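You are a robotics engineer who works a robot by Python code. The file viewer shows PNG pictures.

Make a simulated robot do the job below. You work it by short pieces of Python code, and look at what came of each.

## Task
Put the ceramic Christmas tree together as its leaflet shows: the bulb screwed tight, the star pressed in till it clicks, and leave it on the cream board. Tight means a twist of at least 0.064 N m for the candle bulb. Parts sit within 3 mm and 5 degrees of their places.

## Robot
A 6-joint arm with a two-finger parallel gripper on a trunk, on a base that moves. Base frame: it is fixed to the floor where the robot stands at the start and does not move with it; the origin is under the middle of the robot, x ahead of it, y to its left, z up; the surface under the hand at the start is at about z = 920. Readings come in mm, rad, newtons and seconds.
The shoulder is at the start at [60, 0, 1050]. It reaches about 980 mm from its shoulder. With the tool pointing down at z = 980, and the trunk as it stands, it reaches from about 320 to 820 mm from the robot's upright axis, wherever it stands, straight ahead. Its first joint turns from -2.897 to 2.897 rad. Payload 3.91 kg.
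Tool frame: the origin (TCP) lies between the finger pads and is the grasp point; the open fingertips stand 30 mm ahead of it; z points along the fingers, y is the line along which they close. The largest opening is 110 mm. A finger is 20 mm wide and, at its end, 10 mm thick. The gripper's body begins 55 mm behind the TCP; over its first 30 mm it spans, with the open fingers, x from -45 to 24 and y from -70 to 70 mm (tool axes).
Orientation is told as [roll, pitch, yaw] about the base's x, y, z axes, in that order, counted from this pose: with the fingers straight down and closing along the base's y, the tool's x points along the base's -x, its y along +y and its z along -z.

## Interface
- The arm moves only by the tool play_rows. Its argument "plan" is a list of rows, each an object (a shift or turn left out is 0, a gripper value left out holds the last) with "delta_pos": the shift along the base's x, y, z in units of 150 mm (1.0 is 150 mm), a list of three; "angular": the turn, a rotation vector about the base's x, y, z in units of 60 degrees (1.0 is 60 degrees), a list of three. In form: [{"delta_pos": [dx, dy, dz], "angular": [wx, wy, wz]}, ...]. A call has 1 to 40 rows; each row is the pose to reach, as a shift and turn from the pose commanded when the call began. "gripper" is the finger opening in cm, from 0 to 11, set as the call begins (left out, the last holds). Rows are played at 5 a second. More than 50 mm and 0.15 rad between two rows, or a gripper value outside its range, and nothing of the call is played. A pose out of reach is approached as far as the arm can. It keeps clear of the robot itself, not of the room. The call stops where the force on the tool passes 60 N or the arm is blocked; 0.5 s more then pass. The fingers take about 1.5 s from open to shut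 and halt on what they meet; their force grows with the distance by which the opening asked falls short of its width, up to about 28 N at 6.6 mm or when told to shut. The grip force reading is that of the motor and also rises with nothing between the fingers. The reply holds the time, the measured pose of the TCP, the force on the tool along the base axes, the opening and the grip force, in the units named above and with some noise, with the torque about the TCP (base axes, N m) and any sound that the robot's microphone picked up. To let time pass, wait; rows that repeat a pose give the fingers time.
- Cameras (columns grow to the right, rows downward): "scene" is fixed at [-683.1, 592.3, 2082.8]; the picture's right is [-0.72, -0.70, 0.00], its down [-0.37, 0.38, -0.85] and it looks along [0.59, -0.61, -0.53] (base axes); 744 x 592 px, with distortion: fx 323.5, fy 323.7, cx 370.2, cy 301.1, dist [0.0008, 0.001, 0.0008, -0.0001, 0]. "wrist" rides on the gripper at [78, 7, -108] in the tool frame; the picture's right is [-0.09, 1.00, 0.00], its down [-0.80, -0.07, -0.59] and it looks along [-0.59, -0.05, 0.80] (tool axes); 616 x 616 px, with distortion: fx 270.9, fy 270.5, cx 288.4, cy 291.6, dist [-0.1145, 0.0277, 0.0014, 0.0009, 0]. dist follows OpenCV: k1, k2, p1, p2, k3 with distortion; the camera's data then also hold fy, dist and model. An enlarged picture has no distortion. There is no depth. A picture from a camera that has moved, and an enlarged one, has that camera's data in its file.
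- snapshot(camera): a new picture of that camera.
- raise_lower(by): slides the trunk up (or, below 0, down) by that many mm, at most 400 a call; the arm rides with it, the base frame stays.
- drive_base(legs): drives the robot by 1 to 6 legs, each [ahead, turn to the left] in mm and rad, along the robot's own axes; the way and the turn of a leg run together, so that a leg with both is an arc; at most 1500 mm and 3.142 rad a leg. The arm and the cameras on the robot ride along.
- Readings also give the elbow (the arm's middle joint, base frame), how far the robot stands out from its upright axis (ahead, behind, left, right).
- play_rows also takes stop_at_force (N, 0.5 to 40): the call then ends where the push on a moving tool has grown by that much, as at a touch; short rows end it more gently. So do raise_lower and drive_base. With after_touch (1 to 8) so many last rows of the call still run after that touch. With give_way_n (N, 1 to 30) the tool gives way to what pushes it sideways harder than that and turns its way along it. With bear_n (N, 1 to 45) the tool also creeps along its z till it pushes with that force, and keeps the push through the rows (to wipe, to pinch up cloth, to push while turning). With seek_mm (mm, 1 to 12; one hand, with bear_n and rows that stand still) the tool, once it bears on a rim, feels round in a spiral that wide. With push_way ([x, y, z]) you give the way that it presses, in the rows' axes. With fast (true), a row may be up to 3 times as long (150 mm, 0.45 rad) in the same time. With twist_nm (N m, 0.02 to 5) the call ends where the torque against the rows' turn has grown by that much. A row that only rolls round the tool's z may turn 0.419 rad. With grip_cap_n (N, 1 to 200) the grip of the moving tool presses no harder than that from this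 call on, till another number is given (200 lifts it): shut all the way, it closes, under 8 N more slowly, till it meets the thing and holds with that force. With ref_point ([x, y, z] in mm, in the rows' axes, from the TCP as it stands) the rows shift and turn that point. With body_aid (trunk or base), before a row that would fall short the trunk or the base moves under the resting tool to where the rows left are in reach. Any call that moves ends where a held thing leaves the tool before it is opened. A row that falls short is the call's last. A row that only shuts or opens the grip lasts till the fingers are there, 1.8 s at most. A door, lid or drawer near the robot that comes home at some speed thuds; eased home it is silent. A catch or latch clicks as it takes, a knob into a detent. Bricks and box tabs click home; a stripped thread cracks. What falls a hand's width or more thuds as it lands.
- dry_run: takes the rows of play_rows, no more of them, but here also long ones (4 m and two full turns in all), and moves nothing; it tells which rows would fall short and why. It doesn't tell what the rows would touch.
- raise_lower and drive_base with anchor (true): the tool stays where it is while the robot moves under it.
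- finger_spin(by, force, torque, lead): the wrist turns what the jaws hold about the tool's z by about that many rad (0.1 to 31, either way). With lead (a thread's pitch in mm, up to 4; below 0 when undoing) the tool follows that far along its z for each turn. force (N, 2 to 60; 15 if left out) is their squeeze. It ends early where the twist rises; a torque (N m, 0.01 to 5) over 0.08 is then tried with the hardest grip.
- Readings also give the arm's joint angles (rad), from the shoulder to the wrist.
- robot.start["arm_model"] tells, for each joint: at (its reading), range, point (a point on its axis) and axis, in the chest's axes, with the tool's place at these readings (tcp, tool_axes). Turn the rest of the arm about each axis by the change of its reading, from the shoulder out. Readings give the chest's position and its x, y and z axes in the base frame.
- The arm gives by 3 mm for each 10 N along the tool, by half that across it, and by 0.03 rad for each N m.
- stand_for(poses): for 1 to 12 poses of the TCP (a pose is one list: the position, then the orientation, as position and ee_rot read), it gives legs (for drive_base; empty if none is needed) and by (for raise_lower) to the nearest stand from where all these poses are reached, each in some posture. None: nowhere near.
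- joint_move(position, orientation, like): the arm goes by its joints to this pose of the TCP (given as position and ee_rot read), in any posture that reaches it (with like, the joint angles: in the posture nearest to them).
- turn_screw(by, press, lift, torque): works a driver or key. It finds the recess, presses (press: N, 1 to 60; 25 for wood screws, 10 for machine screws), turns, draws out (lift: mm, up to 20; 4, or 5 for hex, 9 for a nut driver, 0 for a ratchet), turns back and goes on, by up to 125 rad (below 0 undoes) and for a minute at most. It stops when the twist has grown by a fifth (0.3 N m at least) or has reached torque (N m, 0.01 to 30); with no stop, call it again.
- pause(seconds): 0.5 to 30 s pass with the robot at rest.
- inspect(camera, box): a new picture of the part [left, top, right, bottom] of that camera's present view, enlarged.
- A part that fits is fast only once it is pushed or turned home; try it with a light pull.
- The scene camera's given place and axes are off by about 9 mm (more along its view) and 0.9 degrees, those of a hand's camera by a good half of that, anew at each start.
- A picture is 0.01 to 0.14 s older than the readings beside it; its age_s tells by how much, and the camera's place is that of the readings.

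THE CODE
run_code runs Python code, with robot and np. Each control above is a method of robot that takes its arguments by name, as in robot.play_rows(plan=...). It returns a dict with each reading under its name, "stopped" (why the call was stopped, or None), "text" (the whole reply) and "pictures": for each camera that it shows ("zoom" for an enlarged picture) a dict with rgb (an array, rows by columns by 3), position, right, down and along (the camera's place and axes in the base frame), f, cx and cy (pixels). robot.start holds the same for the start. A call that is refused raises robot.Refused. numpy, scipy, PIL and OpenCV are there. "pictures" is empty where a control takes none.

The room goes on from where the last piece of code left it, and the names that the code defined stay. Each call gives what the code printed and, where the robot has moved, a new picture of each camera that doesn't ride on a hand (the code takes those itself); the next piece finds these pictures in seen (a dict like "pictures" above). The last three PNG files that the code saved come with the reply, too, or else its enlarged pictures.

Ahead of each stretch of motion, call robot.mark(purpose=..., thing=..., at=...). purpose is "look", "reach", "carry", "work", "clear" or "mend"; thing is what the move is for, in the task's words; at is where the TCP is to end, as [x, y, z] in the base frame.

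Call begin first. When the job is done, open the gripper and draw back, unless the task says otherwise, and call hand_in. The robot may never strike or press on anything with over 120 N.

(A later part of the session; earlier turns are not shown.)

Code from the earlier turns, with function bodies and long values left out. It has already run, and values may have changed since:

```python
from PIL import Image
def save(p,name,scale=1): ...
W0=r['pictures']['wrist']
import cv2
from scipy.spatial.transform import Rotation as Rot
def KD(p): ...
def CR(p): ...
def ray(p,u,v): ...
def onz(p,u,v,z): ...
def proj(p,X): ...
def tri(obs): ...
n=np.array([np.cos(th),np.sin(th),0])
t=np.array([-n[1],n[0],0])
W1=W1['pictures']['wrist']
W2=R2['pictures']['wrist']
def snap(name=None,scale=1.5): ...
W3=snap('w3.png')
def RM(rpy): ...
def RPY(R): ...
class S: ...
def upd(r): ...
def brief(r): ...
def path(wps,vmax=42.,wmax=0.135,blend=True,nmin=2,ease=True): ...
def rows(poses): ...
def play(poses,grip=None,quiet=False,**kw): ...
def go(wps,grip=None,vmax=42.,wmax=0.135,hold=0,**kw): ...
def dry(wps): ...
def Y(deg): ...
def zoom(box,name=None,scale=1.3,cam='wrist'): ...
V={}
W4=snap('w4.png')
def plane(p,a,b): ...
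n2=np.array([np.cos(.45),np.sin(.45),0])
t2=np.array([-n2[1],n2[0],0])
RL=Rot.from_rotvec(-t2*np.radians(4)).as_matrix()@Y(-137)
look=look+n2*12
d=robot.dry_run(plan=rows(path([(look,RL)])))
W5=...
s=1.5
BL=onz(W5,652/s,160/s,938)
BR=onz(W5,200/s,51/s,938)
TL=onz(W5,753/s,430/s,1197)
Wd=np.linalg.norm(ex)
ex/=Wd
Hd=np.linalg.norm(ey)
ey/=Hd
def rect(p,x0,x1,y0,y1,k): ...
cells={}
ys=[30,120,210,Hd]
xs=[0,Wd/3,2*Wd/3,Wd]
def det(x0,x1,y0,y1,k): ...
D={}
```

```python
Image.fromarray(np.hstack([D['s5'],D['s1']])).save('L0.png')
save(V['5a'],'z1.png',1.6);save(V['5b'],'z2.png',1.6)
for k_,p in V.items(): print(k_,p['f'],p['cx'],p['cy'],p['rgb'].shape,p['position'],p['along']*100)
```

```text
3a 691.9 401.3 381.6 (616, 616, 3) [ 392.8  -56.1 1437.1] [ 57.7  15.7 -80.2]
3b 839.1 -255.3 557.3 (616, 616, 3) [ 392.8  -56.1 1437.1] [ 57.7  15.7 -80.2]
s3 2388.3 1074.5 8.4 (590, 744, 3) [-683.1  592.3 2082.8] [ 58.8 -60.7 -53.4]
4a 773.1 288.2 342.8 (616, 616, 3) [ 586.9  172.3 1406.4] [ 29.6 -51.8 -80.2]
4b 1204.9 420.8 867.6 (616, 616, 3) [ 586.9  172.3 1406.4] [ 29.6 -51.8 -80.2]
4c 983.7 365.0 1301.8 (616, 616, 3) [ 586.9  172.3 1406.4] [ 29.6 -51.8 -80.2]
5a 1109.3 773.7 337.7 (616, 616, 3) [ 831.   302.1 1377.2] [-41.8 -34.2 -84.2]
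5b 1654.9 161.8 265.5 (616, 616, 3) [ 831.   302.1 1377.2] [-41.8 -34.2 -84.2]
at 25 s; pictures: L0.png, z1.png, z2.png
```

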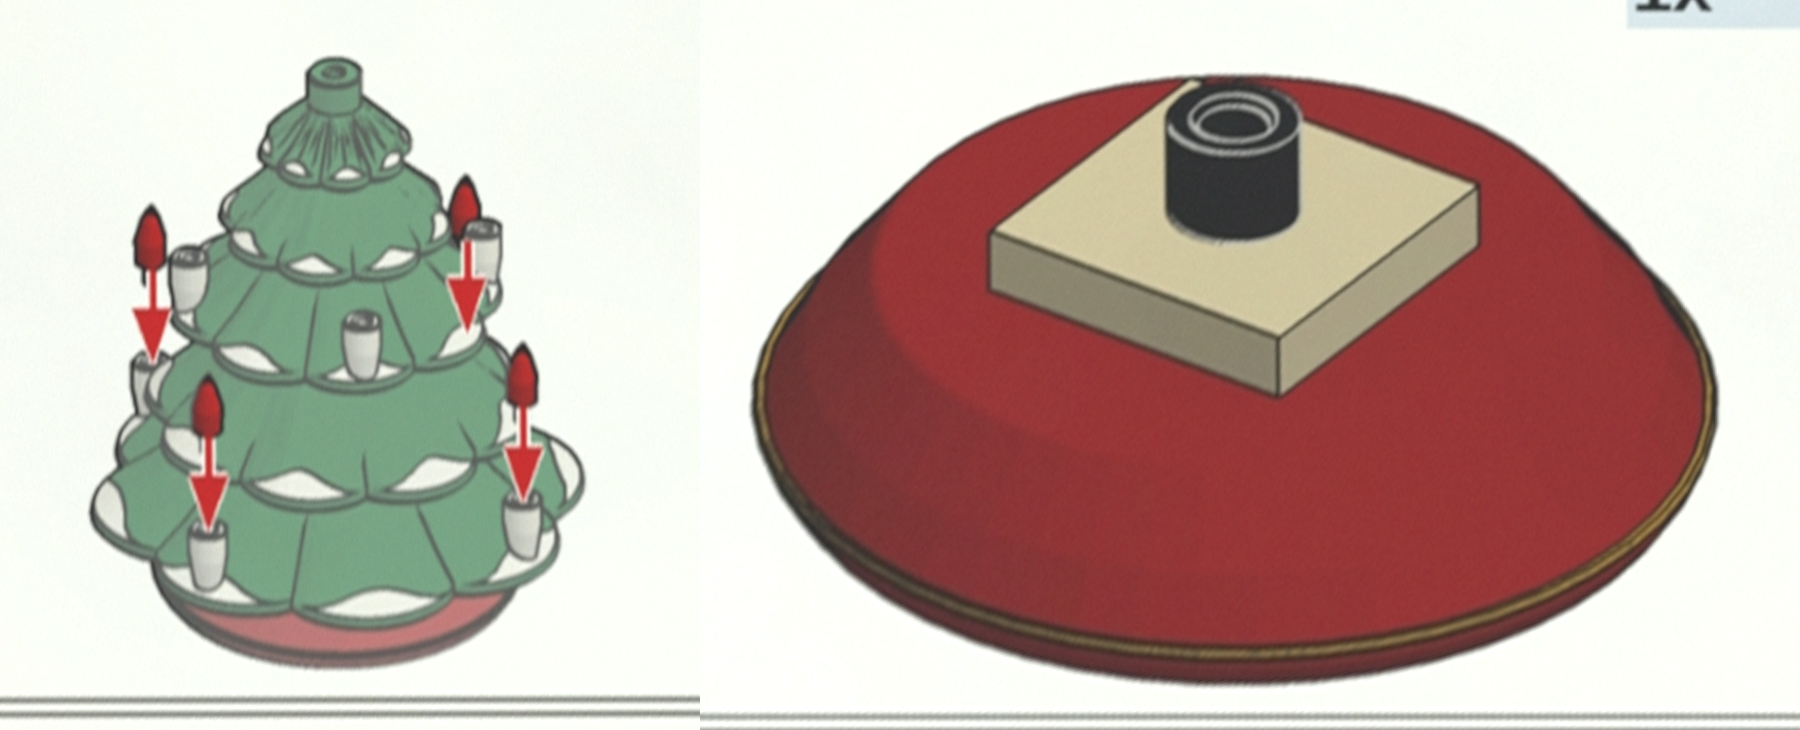

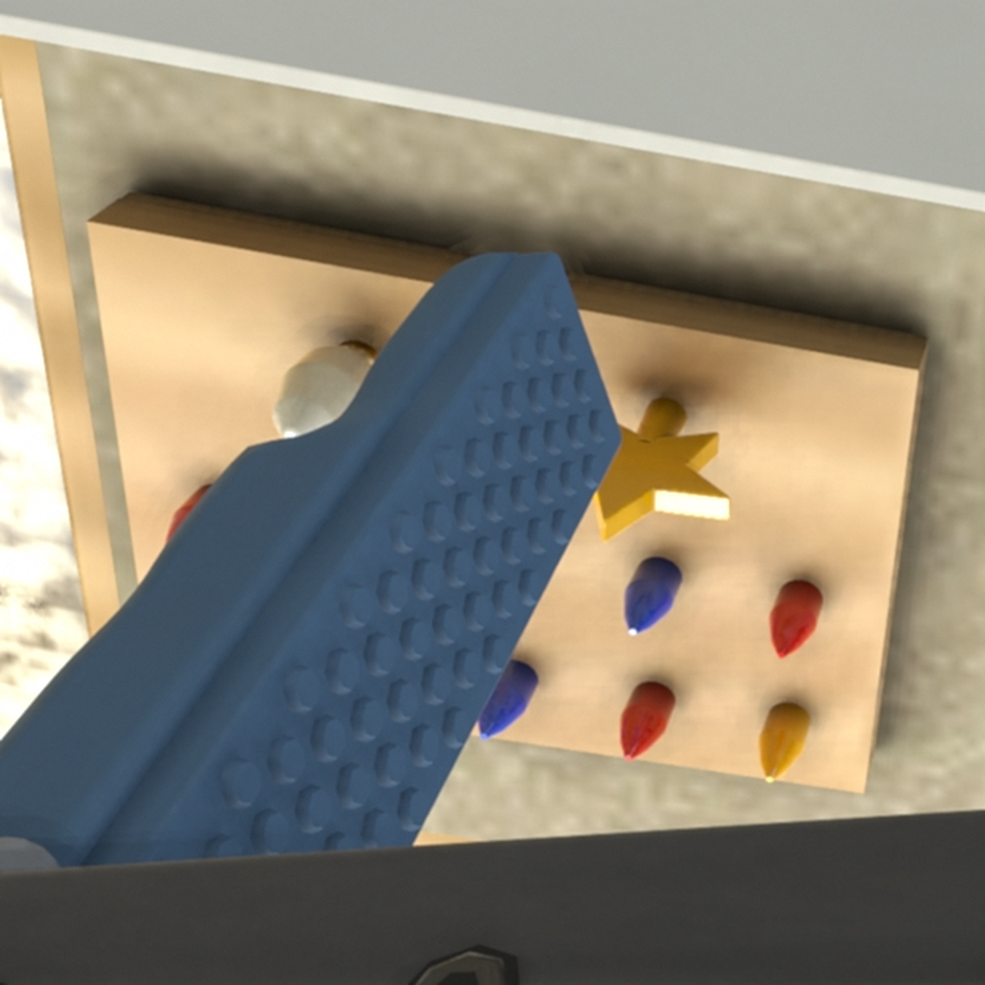

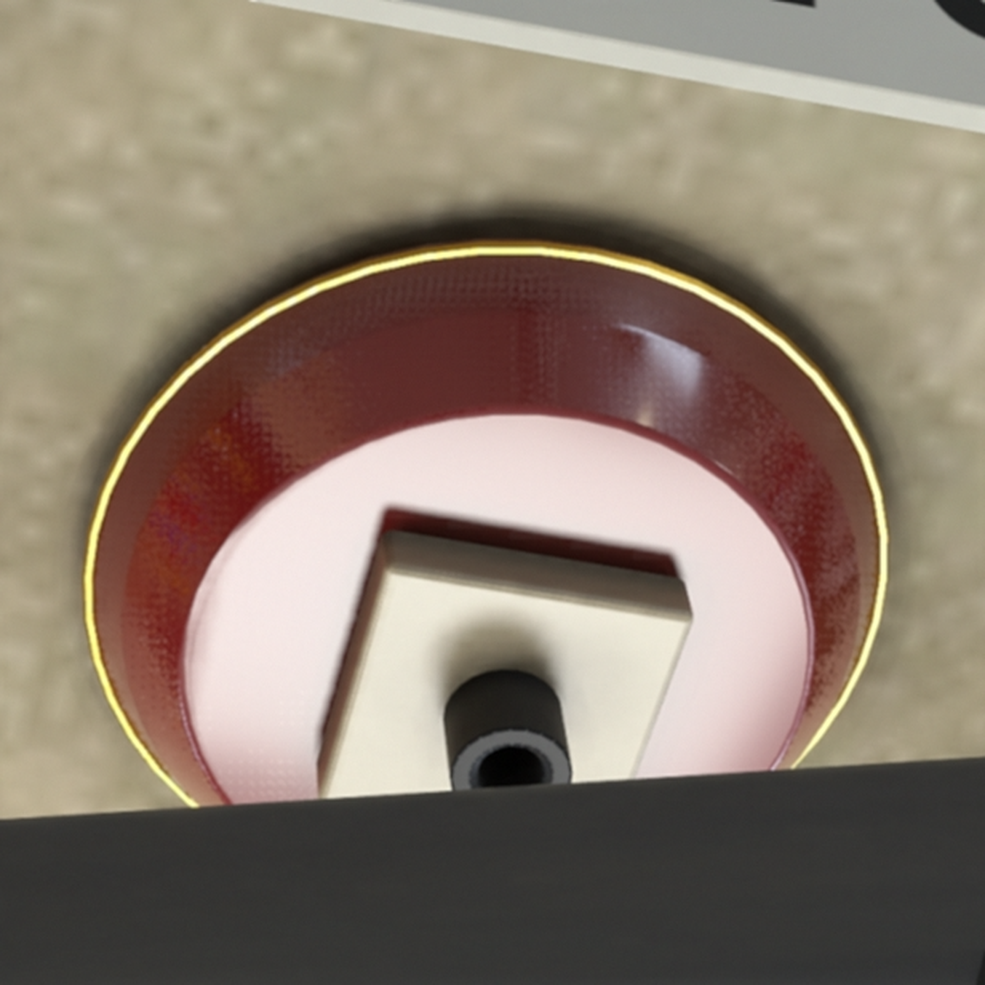

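```python
from scipy.optimize import least_squares
np.set_printoptions(precision=2,suppress=True,linewidth=170)
OBS=[]  # (name, picture key, u, v, sigma px)
def add(key,scale,sig=1.0,**pts):
    for nm,(X,Y_) in pts.items(): OBS.append((nm,key,(X+.5)/scale-.5,(Y_+.5)/scale-.5,sig))
add('3b',1.6,B1=(130,382),B3=(655,667),Y1=(228,467),R1=(215,587),R2=(348,446),Bl1=(330,569),Bl2=(473,425))
add('4c',1.6,B1=(115,639),B2=(807,708),Y1=(198,455),R1=(432,478),R2=(180,132),Bl1=(436,161))
add('5a',1.6,B1=(864,793),B2=(918,369),B3=(88,221),Y1=(770,778),R1=(782,654),R2=(628,755),Bl1=(633,631),Bl2=(483,735))
add('3a',1.6,Q1=(819,362),Q2=(687,386),Q3=(705,498),Q4=(831,478),SK=(763,449),C1=(448,377),C2=(126,301),C3=(409,619),T1=(533,739),T2=(370,728),ST=(645,700))
add('4b',1.6,Q1=(355,427),Q2=(362,720),Q3=(629,741),Q4=(648,447),SK=(491,612))
add('5b',1.6,Q3=(691,620),Q4=(385,571),SK=(512,771))
add('4a',1.6,C1=(220,378),C2=(99,618),C3=(524,521),T1=(768,448),T2=(672,611),ST=(816,274),Q2=(261,121),Q3=(434,133),SK=(345,50))
# nominal mount from the start reading
Rt=RM(robot.start['ee_rot']);print('mount',Rt.T@(W0['position']-np.array(robot.start['position'])),'\n',Rt.T@CR(W0)*100)
Rt=RM(S.last['ee_rot']);print('mount',Rt.T@(W5['position']-np.array(S.last['position'])),'\n',Rt.T@CR(W5)*100)
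print(np.array(W5['position']).tolist(),np.array(W5['right']).tolist())
```

```text
mount [  77.51    6.11 -108.11] 
 [[ -8.66 -80.18 -59.13]
 [ 99.62  -7.02  -5.06]
 [ -0.09 -59.35  80.48]]
mount [  80.01    7.06 -108.13] 
 [[ -8.95 -80.03 -59.29]
 [ 99.6   -7.25  -5.25]
 [ -0.1  -59.53  80.35]]
[831.0, 302.1, 1377.2] [0.6119, -0.7907, 0.0169]
at 25 s; pictures: none, as the robot has not moved
```

```python
RD={0:([391.5,-61.7,1194.5],[-0.001,0,-0.001]),1:([391.3,-62.0,1328.0],[-0.001,0,-0.001]),2:([374.8,-370.1,1328.7],[0,-0.001,-0.498]),3:([468.2,-34.8,1329.4],[-0.002,-0.004,0.356]),4:([624.8,104.9,1297.3],[-0.001,-0.002,-0.958]),5:([774.6,256.0,1263.9],[0.022,0.066,-2.392])}
WS={0:W0,1:W1,2:W2,3:W3,4:W4,5:W5}
Rm0=RM(RD[0][1]).T@CR(W0)
for i in RD:
    Rt=RM(RD[i][1]);m=Rt.T@(WS[i]['position']-np.array(RD[i][0]));Rm=Rt.T@CR(WS[i])
    print(i,m,Rot.from_matrix(Rm@Rm0.T).as_rotvec()*1000, 'in base',Rt@(m-np.array([78,7,-108])))
p=robot.snapshot(camera='wrist')['pictures']['wrist'];print(p['position'],p['along']*1000,W5['position'],W5['along']*1000)
```

```text
0 [  77.51    6.11 -108.11] [0. 0. 0.] in base [ 0.49 -0.89  0.11]
1 [  78.01    6.11 -108.71] [-1.12 -0.77 -0.75] in base [-0.01 -0.89  0.71]
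2 [  77.67    6.77 -108.58] [ 3.5  -2.48  1.85] in base [ 0.18 -0.36  0.58]
3 [  77.66    6.1  -108.02] [ 0.53 -1.14  1.94] in base [ 0.63 -0.73  0.03]
4 [  76.72    7.65 -109.26] [ 2.49 -2.33  3.72] in base [ 1.27 -0.67  1.26]
5 [  80.01    7.06 -108.13] [ 0.14 -2.18  2.94] in base [1.5  1.31 0.26]
[ 831.   302.1 1377.2] [-417.9 -341.5 -841.9] [ 831.   302.1 1377.2] [-417.9 -341.5 -841.9]
at 25 s; pictures: none, as the robot has not moved
```

```python
MT=np.zeros(6)  # mount correction in camera axes: mm, rad
def cam(p,m=None,dv=None):
    m=MT if m is None else m
    R=CR(p);o=np.array(p['position'],float)+R@m[:3];R=R@Rot.from_rotvec(m[3:]).as_matrix()
    if dv is not None: o=o+dv[:3];R=Rot.from_rotvec(dv[3:]).as_matrix()@R
    q=dict(p);q['position']=o;q['right'],q['down'],q['along']=R.T;return q
def vid(p): return tuple(np.round(p['position'],1))
def BA(sp=0.02,sr=0.00005,extra=None,show=True):
    names=sorted({o[0] for o in OBS if sum(1 for q in {vid(V[x[1]]) for x in OBS if x[0]==o[0]})>1})
    ob=[o for o in OBS if o[0] in names]
    views=sorted({vid(V[o[1]]) for o in ob})
    X0=np.array([tri([(cam(V[o[1]]),o[2],o[3]) for o in ob if o[0]==nm])[0] for nm in names])
    keys=sorted({o[1] for o in ob});idx={k:[i for i,o in enumerate(ob) if o[1]==k] for k in keys}
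    pi=np.array([names.index(o[0]) for o in ob]);uv=np.array([o[2:4] for o in ob]);sg=np.array([o[4] for o in ob])
    def unpack(x): return x[:6]*[1,1,1,1e-3,1e-3,1e-3],x[6:6+6*len(views)].reshape(-1,6)*[1,1,1,1e-3,1e-3,1e-3],x[6+6*len(views):].reshape(-1,3)
    def rp(x):
        m,dv,X=unpack(x);res=np.zeros((len(ob),2))
        for k in keys:
            c=cam(V[k],m,dv[views.index(vid(V[k]))]);res[idx[k]]=proj(c,X[pi[idx[k]]])-uv[idx[k]]
        return res
    def f(x):
        m,dv,X=unpack(x)
        out=[(rp(x)/sg[:,None]).ravel(),m[:3]/3,m[3:]/0.006,(dv[:,:3]/sp).ravel(),(dv[:,3:]/sr).ravel()]
        if extra: out.append(extra(m,dict(zip(names,X))))
        return np.concatenate(out)
    sol=least_squares(f,np.concatenate([MT*[1,1,1,1e3,1e3,1e3],np.zeros(6*len(views)),X0.ravel()]),loss='soft_l1',f_scale=2)
    m,dv,X=unpack(sol.x);res=rp(sol.x)
    C=np.linalg.inv(sol.jac.T@sol.jac)
    if show:
        print('mount',m[:3],m[3:]*1000,'sd',np.sqrt(np.diag(C))[:6],'rms',np.sqrt((res**2).mean()))
        for k in keys: print(' ',k,'mean',res[idx[k]].mean(0),'rms',np.sqrt((res[idx[k]]**2).mean()).round(2),end=';')
        print()
        for v,d in zip(views,dv):
            if sp>0.05: print('  view',v,d[:3],d[3:]*1000)
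        for i,o in enumerate(ob):
            if np.abs(res[i]).max()/o[4]>2.5: print('  outlier',o[0],o[1],res[i])
    return m,dict(zip(names,X)),dict(zip(views,dv))
m,PT,DV=BA()
for k_,v in PT.items(): print(k_,v)
m2,PT2,DV2=BA(0.5,0.0015)
```

```text
mount [3.59 1.03 0.47] [ 5.08 -4.05 -1.24] sd [0.59 1.91 2.46 1.64 1.06 1.98] rms 0.3810405677581896
  3a mean [ 0.03 -0.02] rms 0.33;  3b mean [-0.07 -0.05] rms 0.49;  4a mean [-0.03  0.09] rms 0.27;  4b mean [0.02 0.08] rms 0.32;  4c mean [ 0.05 -0.12] rms 0.3;  5a mean [0.13 0.05] rms 0.43;  5b mean [-0.25 -0.07] rms 0.6;
B1 [475.45 164.22 948.32]
B2 [611.53 229.47 947.57]
B3 [519.82 420.25 948.97]
Bl1 [510.64 253.77 976.58]
Bl2 [452.58 270.62 976.81]
C1 [623.39 -83.85 967.41]
C2 [ 624.35 -225.17  969.65]
C3 [764.75 -81.4  969.11]
Q1 [569.38  74.34 974.91]
Q2 [595.14  21.2  975.93]
Q3 [648.69  46.8  975.23]
Q4 [622.83 100.84 975.94]
R1 [527.98 217.44 976.2 ]
R2 [469.7  234.35 976.13]
SK [609.09  60.15 991.09]
ST [818.03  62.15 931.69]
T1 [833.87  -0.13 966.96]
T2 [851.07 -92.08 966.21]
Y1 [487.47 197.87 976.79]
mount [2.93 0.71 0.36] [ 4.87 -2.71 -2.54] sd [1.34 2.14 2.58 2.33 2.85 3.66] rms 0.37931329463809593
  3a mean [-0.01  0.03] rms 0.32;  3b mean [-0.   -0.06] rms 0.49;  4a mean [-0.05  0.04] rms 0.26;  4b mean [0.01 0.08] rms 0.32;  4c mean [ 0.06 -0.11] rms 0.3;  5a mean [0.15 0.05] rms 0.42;  5b mean [-0.26 -0.09] rms 0.61;
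  view (np.float64(392.8), np.float64(-56.1), np.float64(1437.1)) [-0.05 -0.01 -0.03] [-0.31  0.24 -0.16]
  view (np.float64(586.9), np.float64(172.3), np.float64(1406.4)) [0.1  0.02 0.05] [ 0.01 -0.3   0.11]
  view (np.float64(831.0), np.float64(302.1), np.float64(1377.2)) [-0.05 -0.01 -0.02] [0.27 0.06 0.1 ]
at 25 s; pictures: none, as the robot has not moved
```

```python
MT=m.copy()
# given mount: mean over readings
ms=[];Rs_=[]
for i in RD:
    Rt=RM(RD[i][1]);ms.append(Rt.T@(WS[i]['position']-np.array(RD[i][0])));Rs_.append(Rt.T@CR(WS[i]))
MP=np.mean(ms,0);MR=Rot.from_matrix(Rs_).mean().as_matrix();print(MP,'\n',MR*100)
def toolpose(p):
    Rt=CR(p)@MR.T;return np.array(p['position'])-Rt@MP,Rt
def intool(p,m=None):
    q=dict(p);q['position']=MP.copy();q['right'],q['down'],q['along']=MR.T;return cam(q,m)
def ony(p,u,v,y):
    o,d=ray(p,u,v);return o+d*(y-o[1])/d[1]
V['fL']=zoom([140,235,215,310],'z1.png',1.6);V['fR']=zoom([365,220,440,295],'z2.png',1.6)
for k_,pts,y in [('5a',[(555,254),(621,436)],-54.85),('3b',[(66,593),(49,745)],54.85),('4a',[(898,273),(884,395)],54.85),('3a',[(215,432),(258,546)],-54.85)]:
    for X,Y_ in pts: print(k_,ony(intool(V[k_]),(X+.5)/1.6-.5,(Y_+.5)/1.6-.5,y),ony(intool(V[k_],np.zeros(6)),(X+.5)/1.6-.5,(Y_+.5)/1.6-.5,y))
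```

```text
[  77.93    6.64 -108.47] 
 [[ -8.82 -80.08 -59.25]
 [ 99.61  -7.1   -5.23]
 [ -0.01 -59.48  80.39]]
5a [ 12.21 -54.85  28.  ] [ 15.74 -54.85  21.94]
5a [ -6.6  -54.85  28.39] [ -2.26 -54.85  22.28]
3b [13.2  54.85 26.33] [ 9.83 54.85 34.72]
3b [-5.1  54.85 25.57] [-9.59 54.85 33.74]
4a [13.19 54.85 26.45] [ 9.82 54.85 34.85]
4a [-2.69 54.85 25.94] [-7.04 54.85 34.14]
3a [ 12.4  -54.85  27.65] [ 15.92 -54.85  21.61]
3a [ -6.76 -54.85  28.53] [ -2.42 -54.85  22.41]
at 25 s; pictures: z1.png, z2.png
```

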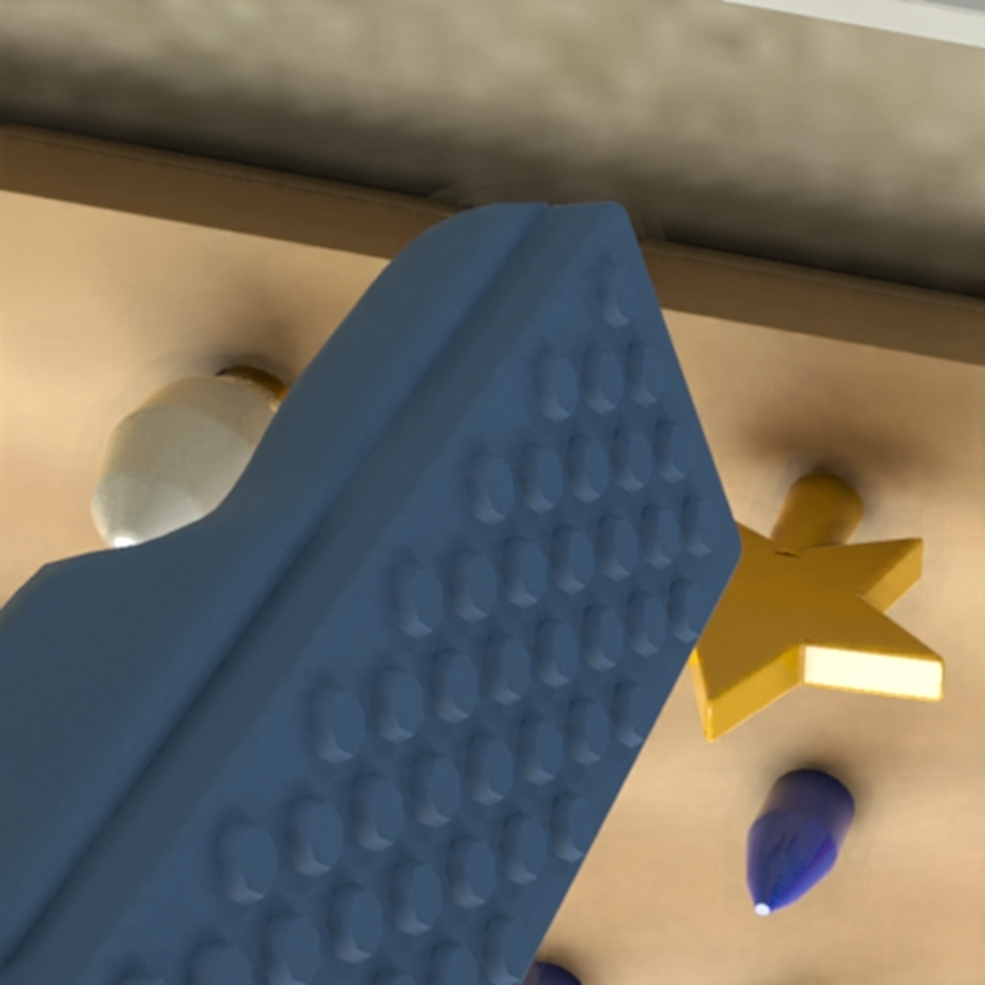

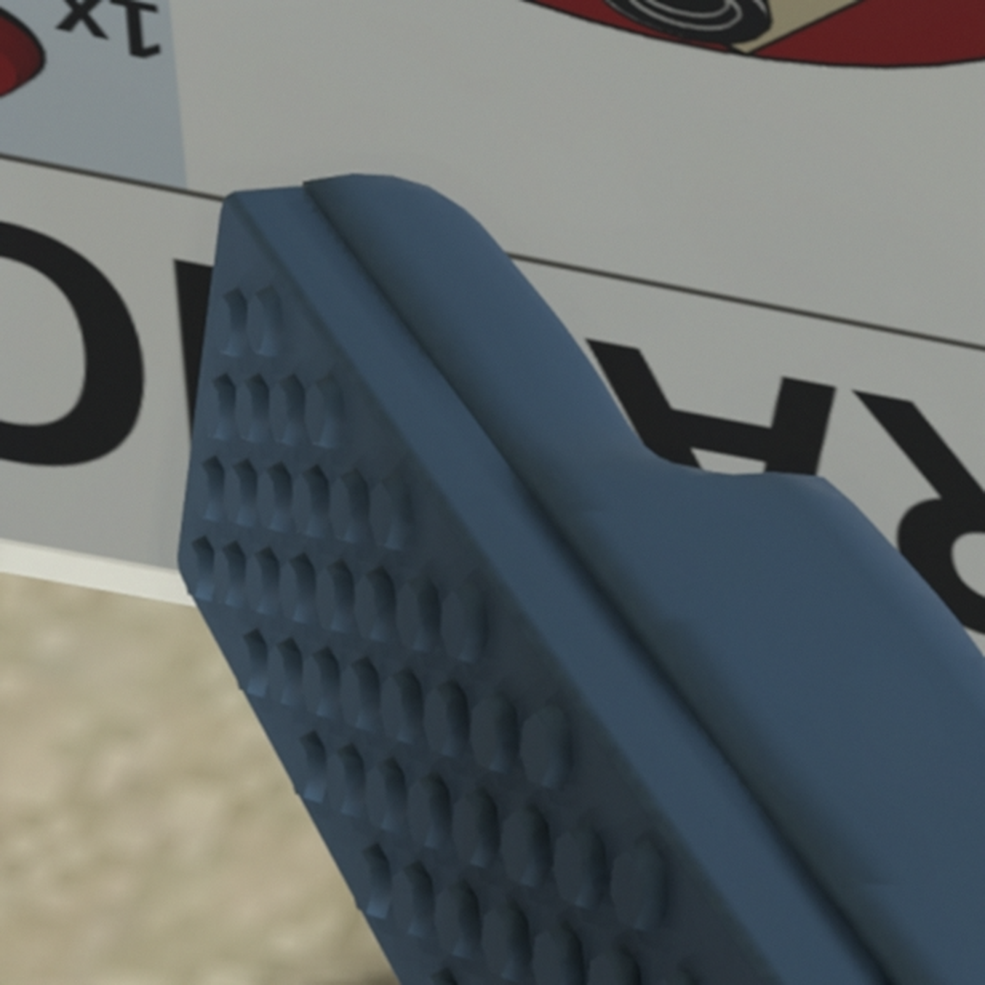

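```python
def px(key,scale,X,Y_): return (cam(V[key]),(X+.5)/scale-.5,(Y_+.5)/scale-.5)
print('bulb tip',tri([px('3b',1.6,549,678),px('fL',1.6,126,538)]))
print('star tip',tri([px('fL',1.6,712,738),px('4c',1.6,742,115)]))
V['s5']=zoom([160,255,230,335],'z1.png',1.5,'scene')
b=np.array([527,350,985.])
dry([([690,285,1262],Y(-95)),([570,335,1170],Y(-10)),([535,352,1085],Y(25))])
```

```text
bulb tip (array([523.54, 349.73, 987.78]), array([0.79, 0.79]))
star tip (array([ 558.28,  275.87, 1011.05]), array([0.55, 0.55]))
every row is in reach
at 25 s; pictures: scene, z1.png
```

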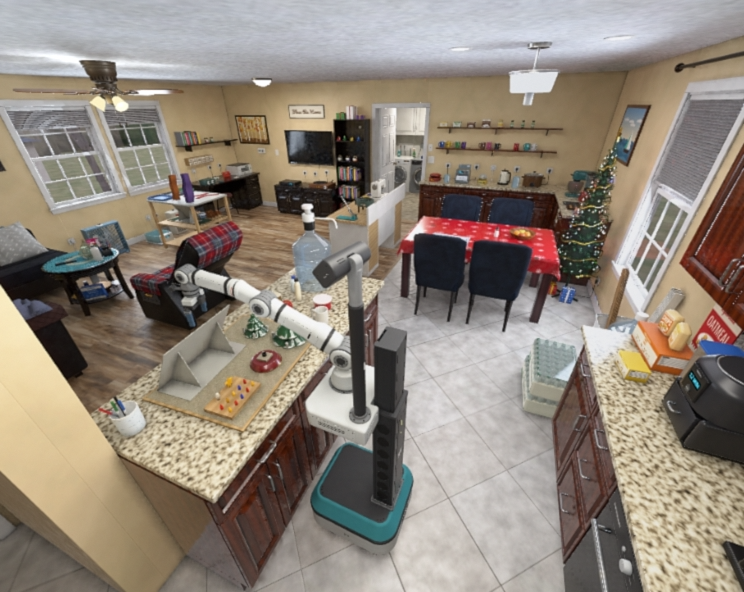

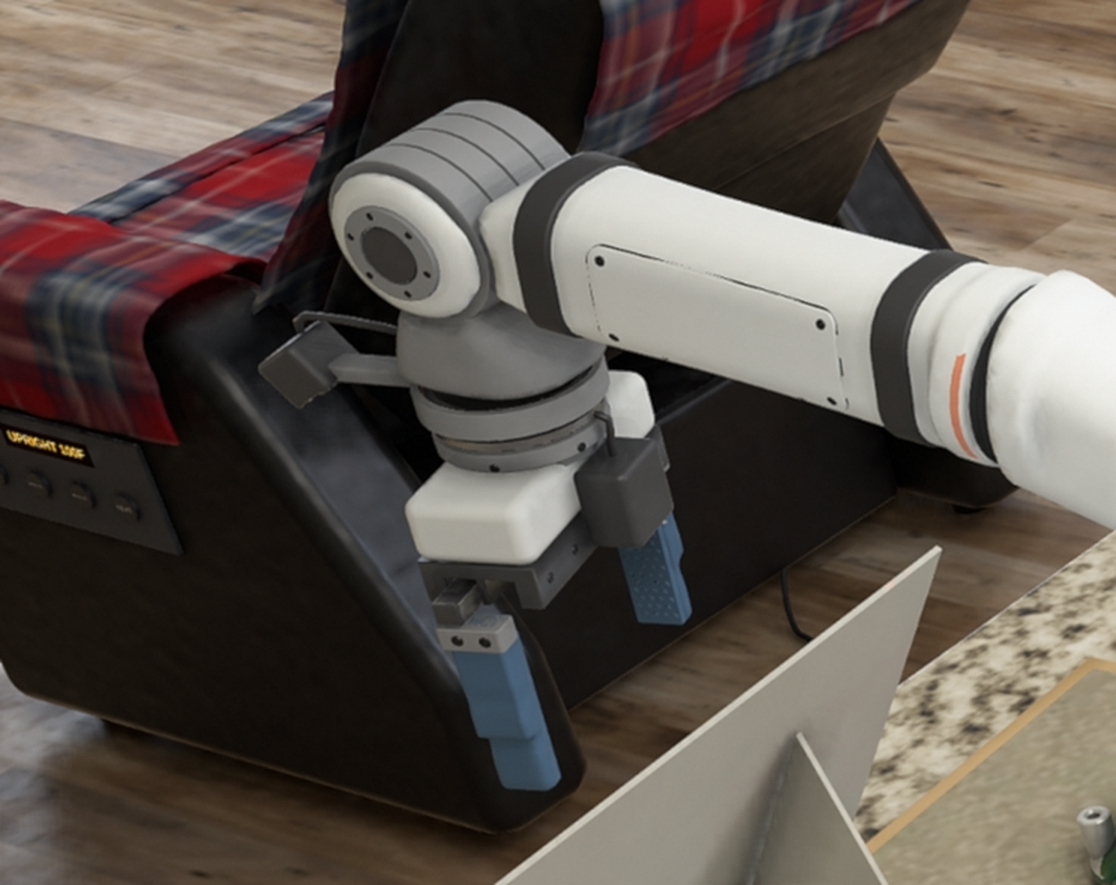

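```python
robot.mark(purpose='reach',thing='candle bulb',at=[524,350,982])
r=go([([690,285,1262],Y(-90)),([555,338,1170],Y(0)),([524,350,1068],Y(25))],grip=44,hold=1)
W6=snap('w6.png');print(toolpose(W6)[0],RPY(toolpose(W6)[1])*1000)
```

```text
Traceback (most recent call last):
  File "code22", line 2, in <module>
    r=go([([690,285,1262],Y(-90)),([555,338,1170],Y(0)),([524,350,1068],Y(25))],grip=44,hold=1)
  File "code10", line 58, in go
    return play(ps,grip,**kw)
  File "code10", line 51, in play
    r=robot.play_rows(plan=pl,**kw);upd(r)
Refused: a row must be an object with the names that the interface gives
at 25 s; pictures: none, as the robot has not moved
```

```python
def play(poses,grip=None,quiet=False,**kw):
    pl=rows(poses)
    if grip is not None: kw['gripper']=grip/10.
    r=robot.play_rows(plan=pl,**kw);upd(r)
    if r['stopped'] or any(k in kw for k in('bear_n','give_way_n','seek_mm')): S.cp=S.p.copy();S.cR=S.R.copy()
    else: S.cp=np.array(poses[-1][0],float);S.cR=poses[-1][1]
    if not quiet: brief(r)
    return r
r=go([([690,285,1262],Y(-90)),([555,338,1170],Y(0)),([524,350,1068],Y(25))],grip=44,hold=1)
W6=snap('w6.png');print(toolpose(W6)[0],RPY(toolpose(W6)[1])*1000)
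```

```text
time:30.2 | position:[526.0, 349.1, 1065.5] | ee_rot:[0.001, 0.003, 0.431] | wrist_force:[-0.5, -0.3, 0.0] | torque:[-0.05, 0.02, 0.03] | width:43.6 | grip_force:0.0 | joint angles: [-0.494, 0.667, 0.0, 1.585, 0.0, 0.89, 0.417] ; joints allow a turn about the tool's z of: [2.618, -3.316]
[ 525.68  350.   1065.84] [ -1.27   2.55 431.16]
at 30 s; pictures: scene, w6.png
```

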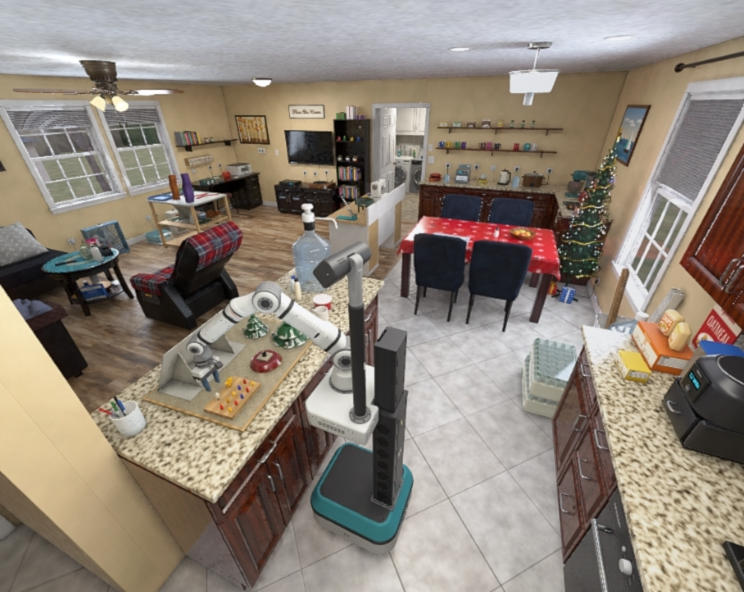

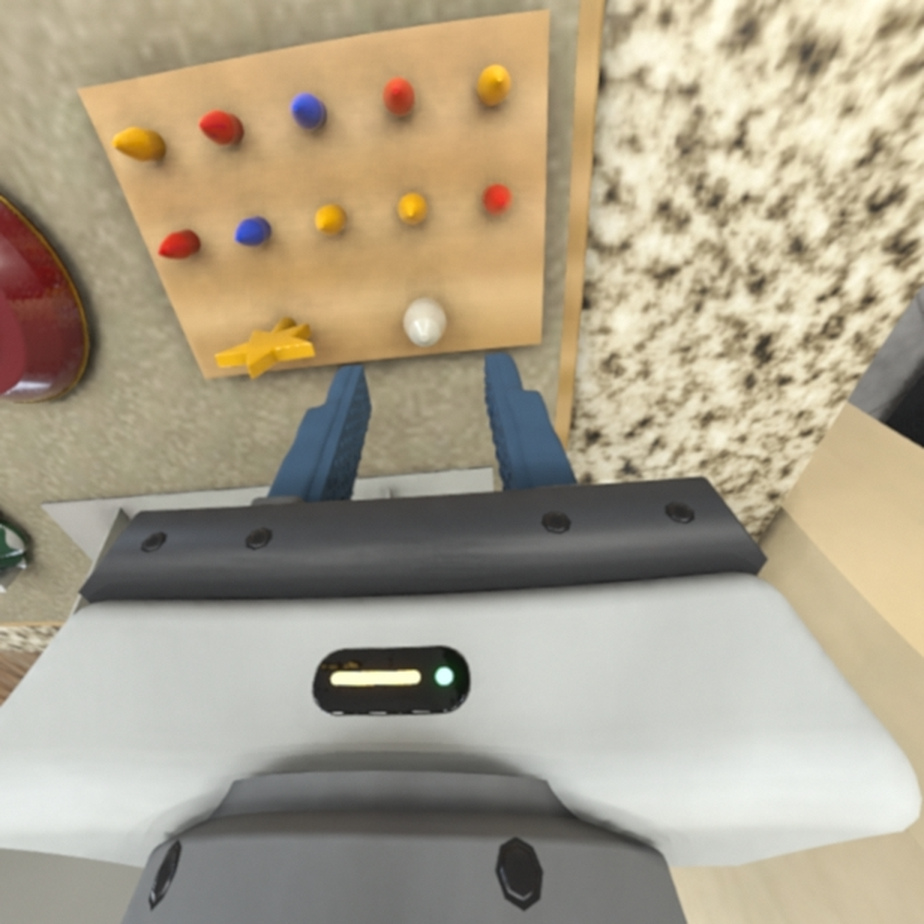

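```python
V['6a']=zoom([40,30,250,260],'z1.png',1.6);V['6b']=zoom([225,0,385,160],'z2.png',1.6);V['6c']=zoom([215,170,375,330],'z3.png',1.6)
```

```text
at 30 s; pictures: z1.png, z2.png, z3.png
```

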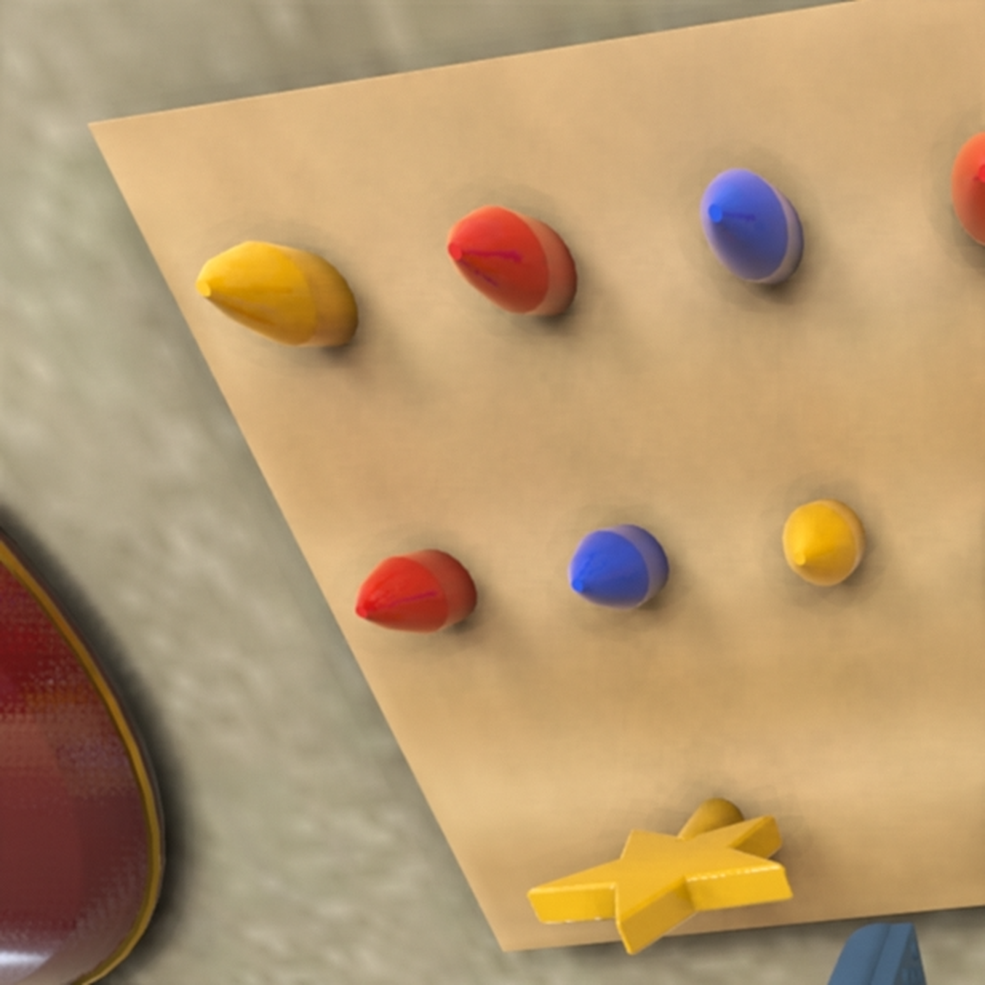

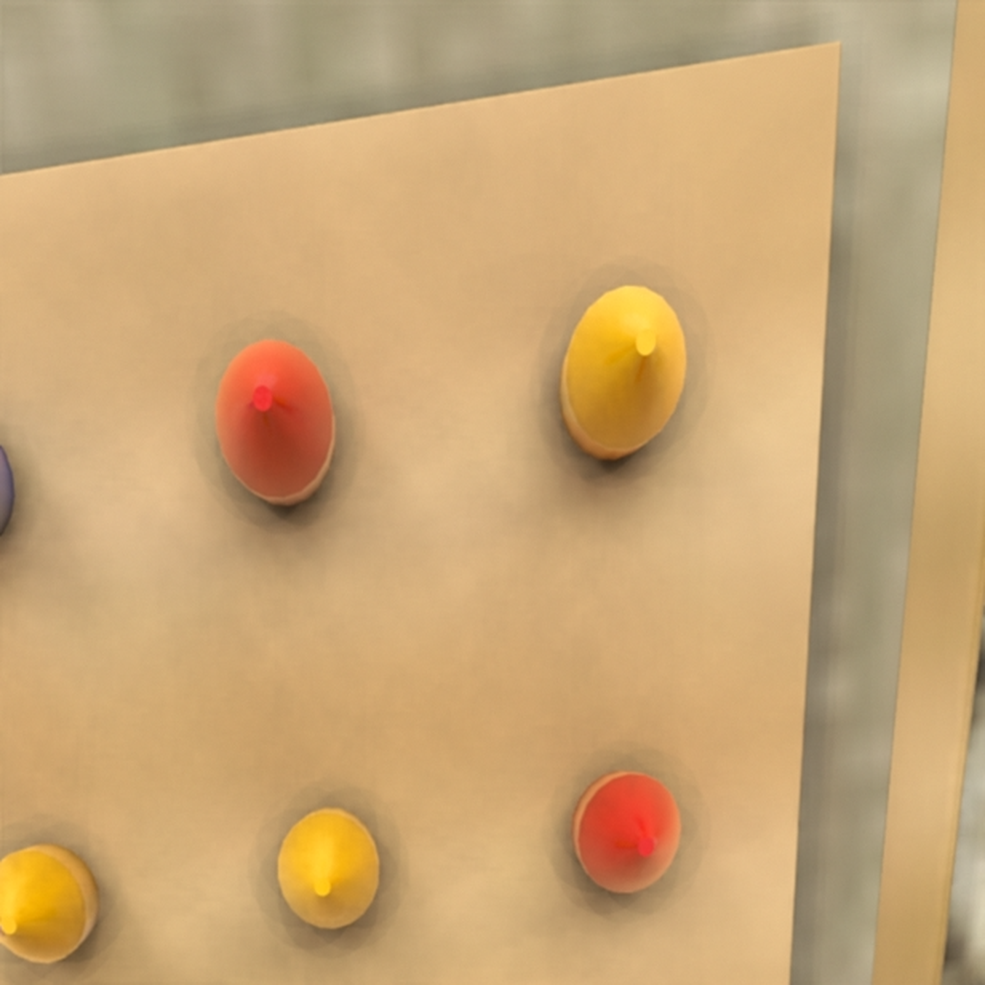

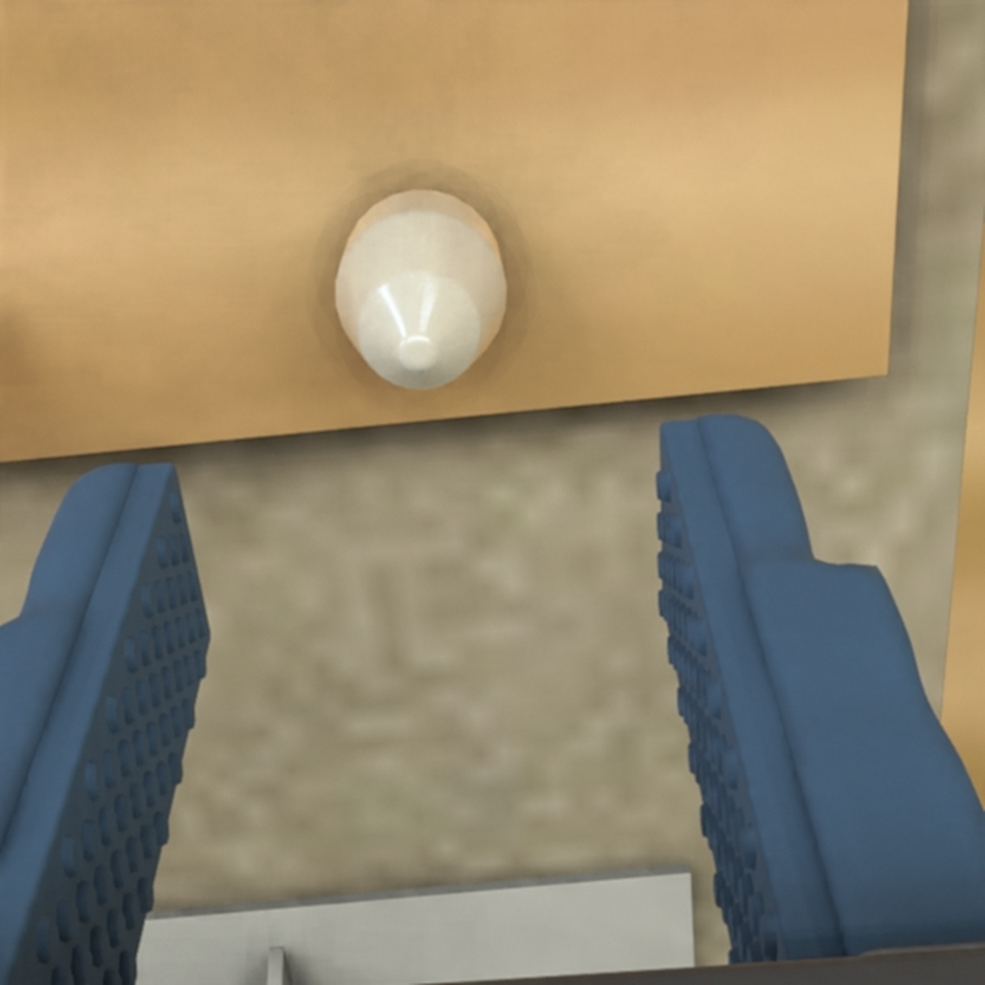

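```python
add('6a',1.6,B1=(89,123),B2=(504,951),Y1=(204,288),R2=(454,251),Bl2=(716,213),R1=(364,611),Bl1=(579,585),Y2=(801,557))
add('6b',1.6,B4=(840,42),R3=(262,398),Y4=(645,343),Y2=(9,924),Y3=(322,887),R4=(646,845))
add('6c',1.6,B3=(887,374),BU=(416,351),ST2=(690,873))
add('3b',1.6,2.0,R3=(600,402),Y4=(730,380),Y2=(448,549),Y3=(567,529),R4=(689,510),B4=(776,266),ST2=(494,868))
add('fL',1.6,2.0,BU=(124,540),Bl1=(762,909))
FO=[('fL',109.7,-1,1,(620,205)),('fL',109.7,-1,-1,(741,547)),('fR',109.7,1,1,(226,196)),('fR',109.7,1,-1,(179,562)),('6c',43.7,-1,1,(173,464)),('6c',43.7,-1,-1,(210,637)),('6c',43.7,1,1,(662,424)),('6c',43.7,1,-1,(659,590))]
def fres(m,q):
    out=[]
    for k_,w,sy,sx,(X,Y_) in FO:
        out.append((proj(intool(V[k_],m),[q[3]+sx*q[0],q[4]+sy*(w/2+q[1]),q[2]])[0]-[(X+.5)/1.6-.5,(Y_+.5)/1.6-.5]))
    return np.concatenate(out)
m,PT,DV=BA();MT=m.copy()
sol=least_squares(lambda q:fres(m,q),[9.5,1,30,0,0]);print('finger a,d,z,x0,y0',sol.x,np.abs(sol.fun).max())
for k_,v in PT.items(): print(k_,v)
```

```text
mount [4.86 1.58 0.36] [ 3.74 -5.55 -3.95] sd [0.32 1.63 2.25 1.15 0.64 0.9 ] rms 0.6400579644960372
  3a mean [-0.36  0.22] rms 0.55;  3b mean [-0.14  0.69] rms 0.87;  4a mean [-0.07 -0.08] rms 0.27;  4b mean [-0.03 -0.25] rms 0.39;  4c mean [-0.44 -0.47] rms 0.76;  5a mean [0.64 0.22] rms 0.71;  5b mean [-0.06  0.01] rms 0.61;  6a mean [ 0.08 -0.09] rms 0.38;  6b mean [ 0.02 -0.04] rms 0.1;  6c mean [ 0.19 -0.11] rms 0.26;  fL mean [ 1.51 -0.53] rms 1.61;
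finger a,d,z,x0,y0 [ 9.44  1.   29.42  1.3   1.15] 6.426336510664157
B1 [476.2  163.18 951.14]
B2 [612.07 228.48 950.86]
B3 [519.99 418.6  951.58]
B4 [384.11 353.6  949.13]
BU [524.13 348.42 992.16]
Bl1 [511.24 252.63 978.9 ]
Bl2 [452.91 269.36 979.07]
C1 [623.91 -83.44 970.08]
C2 [ 625.04 -224.25  972.54]
C3 [764.65 -80.68 971.96]
Q1 [570.02  73.9  977.03]
Q2 [595.76  21.05 978.33]
Q3 [649.11  46.64 977.32]
Q4 [623.24 100.46 978.11]
R1 [528.68 216.42 978.77]
R2 [470.52 232.88 979.09]
R3 [435.31 305.47 977.85]
R4 [458.64 361.93 976.72]
SK [609.64  59.87 993.16]
ST [817.13  62.27 934.97]
ST2 [631.03 440.19 932.6 ]
T1 [833.11   0.42 970.01]
T2 [850.5  -91.12 969.26]
Y1 [488.05 196.66 979.33]
Y2 [493.76 288.97 978.39]
Y3 [476.49 325.31 977.46]
Y4 [417.76 342.03 977.47]
at 30 s; pictures: none, as the robot has not moved
```

```python
def extra(m,P):
    q=least_squares(lambda q:np.concatenate([fres(m,[q[0],q[1],q[2],0,0])/3,[(q[2]-29.7)/0.5]]),[9.5,1,30],method='lm')
    out=list(q.fun)
    for grp in (['B1','B2','B3','B4'],['Q1','Q2','Q3','Q4'],['Y1','Y2','Y3','Y4','R1','R2','R3','R4','Bl1','Bl2'],['C1','C2','C3'],['T1','T2'],['ST','ST2']):
        z=np.array([P[g][2] for g in grp]);out+=list((z-z.mean())/0.2)
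    return np.array(out)
FQ=[9.45,1.0,29.6,0,0]
def extra(m,P):
    out=list(fres(m,FQ)/4)
    for grp in (['B1','B2','B3','B4'],['Q1','Q2','Q3','Q4'],['Y1','Y2','Y3','Y4','R1','R2','R3','R4','Bl1','Bl2'],['C1','C2','C3'],['T1','T2'],['ST','ST2']):
        z=np.array([P[g][2] for g in grp]);out+=list((z-z.mean())/0.2)
    return np.array(out)
m,PT,DV=BA(0.5,0.0015,extra);MT=m.copy()
sol=least_squares(lambda q:fres(m,q),[9.5,1,30,0,0]);print('finger a,d,z,x0,y0',sol.x,sol.fun)
for k_,v in PT.items(): print(k_,v)
```

```text
mount [3.42 2.82 1.22] [ 5.24 -3.63 -0.14] sd [0.3  0.29 0.4  1.54 1.49 1.54] rms 0.4929875193081253
  3a mean [0.09 0.05] rms 0.4;  3b mean [0.09 0.08] rms 0.6;  4a mean [-0.03  0.07] rms 0.31;  4b mean [-0.14  0.01] rms 0.37;  4c mean [ 0.14 -0.13] rms 0.43;  5a mean [-0.04  0.16] rms 0.54;  5b mean [ 0.02 -0.19] rms 0.61;  6a mean [-0.11  0.02] rms 0.38;  6b mean [-0.01 -0.03] rms 0.07;  6c mean [ 0.14 -0.06] rms 0.26;  fL mean [ 0.87 -0.23] rms 1.39;
  view (np.float64(392.8), np.float64(-56.1), np.float64(1437.1)) [ 0.1   0.08 -0.11] [-0.18 -0.01 -0.24]
  view (np.float64(452.3), np.float64(323.7), np.float64(1174.5)) [-0.12 -0.11 -0.13] [-0.6  -0.13 -0.22]
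  view (np.float64(586.9), np.float64(172.3), np.float64(1406.4)) [-0.16  0.25  0.12] [0.88 0.44 0.26]
  view (np.float64(831.0), np.float64(302.1), np.float64(1377.2)) [ 0.18 -0.22  0.12] [-0.65 -0.19  0.48]
finger a,d,z,x0,y0 [ 9.43  1.   29.51  0.09  0.02] [ 0.06 -0.59 -0.89 -1.85 -0.56  0.06  0.03  0.04  0.94  0.3   0.13 -1.9  -0.89  0.34  2.66  5.92]
B1 [476.96 163.55 951.88]
B2 [612.26 228.35 951.86]
B3 [521.28 417.83 951.98]
B4 [386.16 353.05 951.9 ]
BU [525.17 347.67 992.76]
Bl1 [511.97 252.55 979.87]
Bl2 [454.12 269.2  979.89]
C1 [623.61 -82.78 971.37]
C2 [ 625.01 -224.12  971.41]
C3 [764.67 -80.98 971.4 ]
Q1 [570.24  74.28 978.95]
Q2 [595.83  21.32 978.97]
Q3 [648.95  46.93 978.94]
Q4 [623.23 100.42 979.01]
R1 [529.28 216.47 979.8 ]
R2 [471.39 233.   979.94]
R3 [436.73 305.27 979.88]
R4 [459.91 360.9  979.87]
SK [609.63  60.11 994.44]
ST [817.73  61.87 934.41]
ST2 [630.99 438.51 934.41]
T1 [833.48  -0.16 969.4 ]
T2 [850.   -91.33 969.39]
Y1 [488.8  196.85 979.93]
Y2 [494.6  288.75 979.88]
Y3 [477.47 324.81 979.87]
Y4 [419.48 341.46 979.88]
at 30 s; pictures: none, as the robot has not moved
```

```python
def camd(key): return cam(V[key],MT,DV.get(vid(V[key])))
def px(key,scale,X,Y_): return (camd(key),(X+.5)/scale-.5,(Y_+.5)/scale-.5)
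def vline(obs,xy):
    o,d=ray(*obs);s_=((np.array(xy[:2])-o[:2])@d[:2])/(d[:2]@d[:2]);X=o+d*s_;return X,np.linalg.norm(X[:2]-xy[:2])
def circ(c,r,N=72):
    a=np.linspace(0,2*np.pi,N);return np.array(c)+r*np.stack([np.cos(a),np.sin(a),0*a],1)
def overlay(p,curves,name,scale=1.6,col=(255,0,255),crop=None,c=None):
    im=cv2.resize(np.asarray(p['rgb']).astype('uint8'),None,fx=scale,fy=scale,interpolation=cv2.INTER_CUBIC)
    c=c or cam(p,MT,DV.get(vid(p)))
    for cu in curves:
        uv=(proj(c,cu)+.5)*scale-.5
        if len(uv)==1: cv2.drawMarker(im,tuple(int(round(x)) for x in uv[0]),col,cv2.MARKER_CROSS,9,1)
        else: cv2.polylines(im,[np.round(uv*16).astype(np.int32)],False,col,1,cv2.LINE_AA,4)
    if crop: im=im[crop[1]:crop[3],crop[0]:crop[2]]
    if name: Image.fromarray(im).save(name)
    return im
BU=PT['BU']
for nm,(X,Y_) in dict(bellyL=(335,292),bellyR=(507,288),ringtop=(424,190),belly_top=(423,210),sh_top=(420,271),sh_bot=(418,390),shL=(358,330),shR=(481,328)).items():
    print(nm,vline(px('6c',1.6,X,Y_),BU))
V['6d']=zoom([255,185,315,245])
cs=[circ([BU[0],BU[1],z],r_) for z,r_ in [(992.7,2.2),(985,8),(972.5,12),(963.5,11.3)]]
a=overlay(V['6d'],cs,None,1.3)
b=overlay(V['3b'],cs+[circ([BU[0],BU[1],952],6.5)],None,6.5,crop=(1730,2290,2530,3090))
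Image.fromarray(np.hstack([a[:800],b])).save('z1.png')
```

```text
bellyL (array([526.52, 337.06, 979.37]), np.float64(10.692157156703352))
bellyR (array([520.62, 357.81, 974.1 ]), np.float64(11.118657187782986))
ringtop (array([525.27, 347.34, 930.43]), np.float64(0.3436773198218918))
belly_top (array([525.26, 347.38, 939.9 ]), np.float64(0.30701251748562175))
sh_top (array([525.23, 347.48, 965.38]), np.float64(0.2016875853329145))
sh_bot (array([ 525.07,  348.05, 1003.98]), np.float64(0.3916967428964248))
shL (array([526.42, 340.57, 989.16]), np.float64(7.212422968109186))
shR (array([522.36, 354.81, 986.06]), np.float64(7.667518677451912))
at 30 s; pictures: z1.png
```

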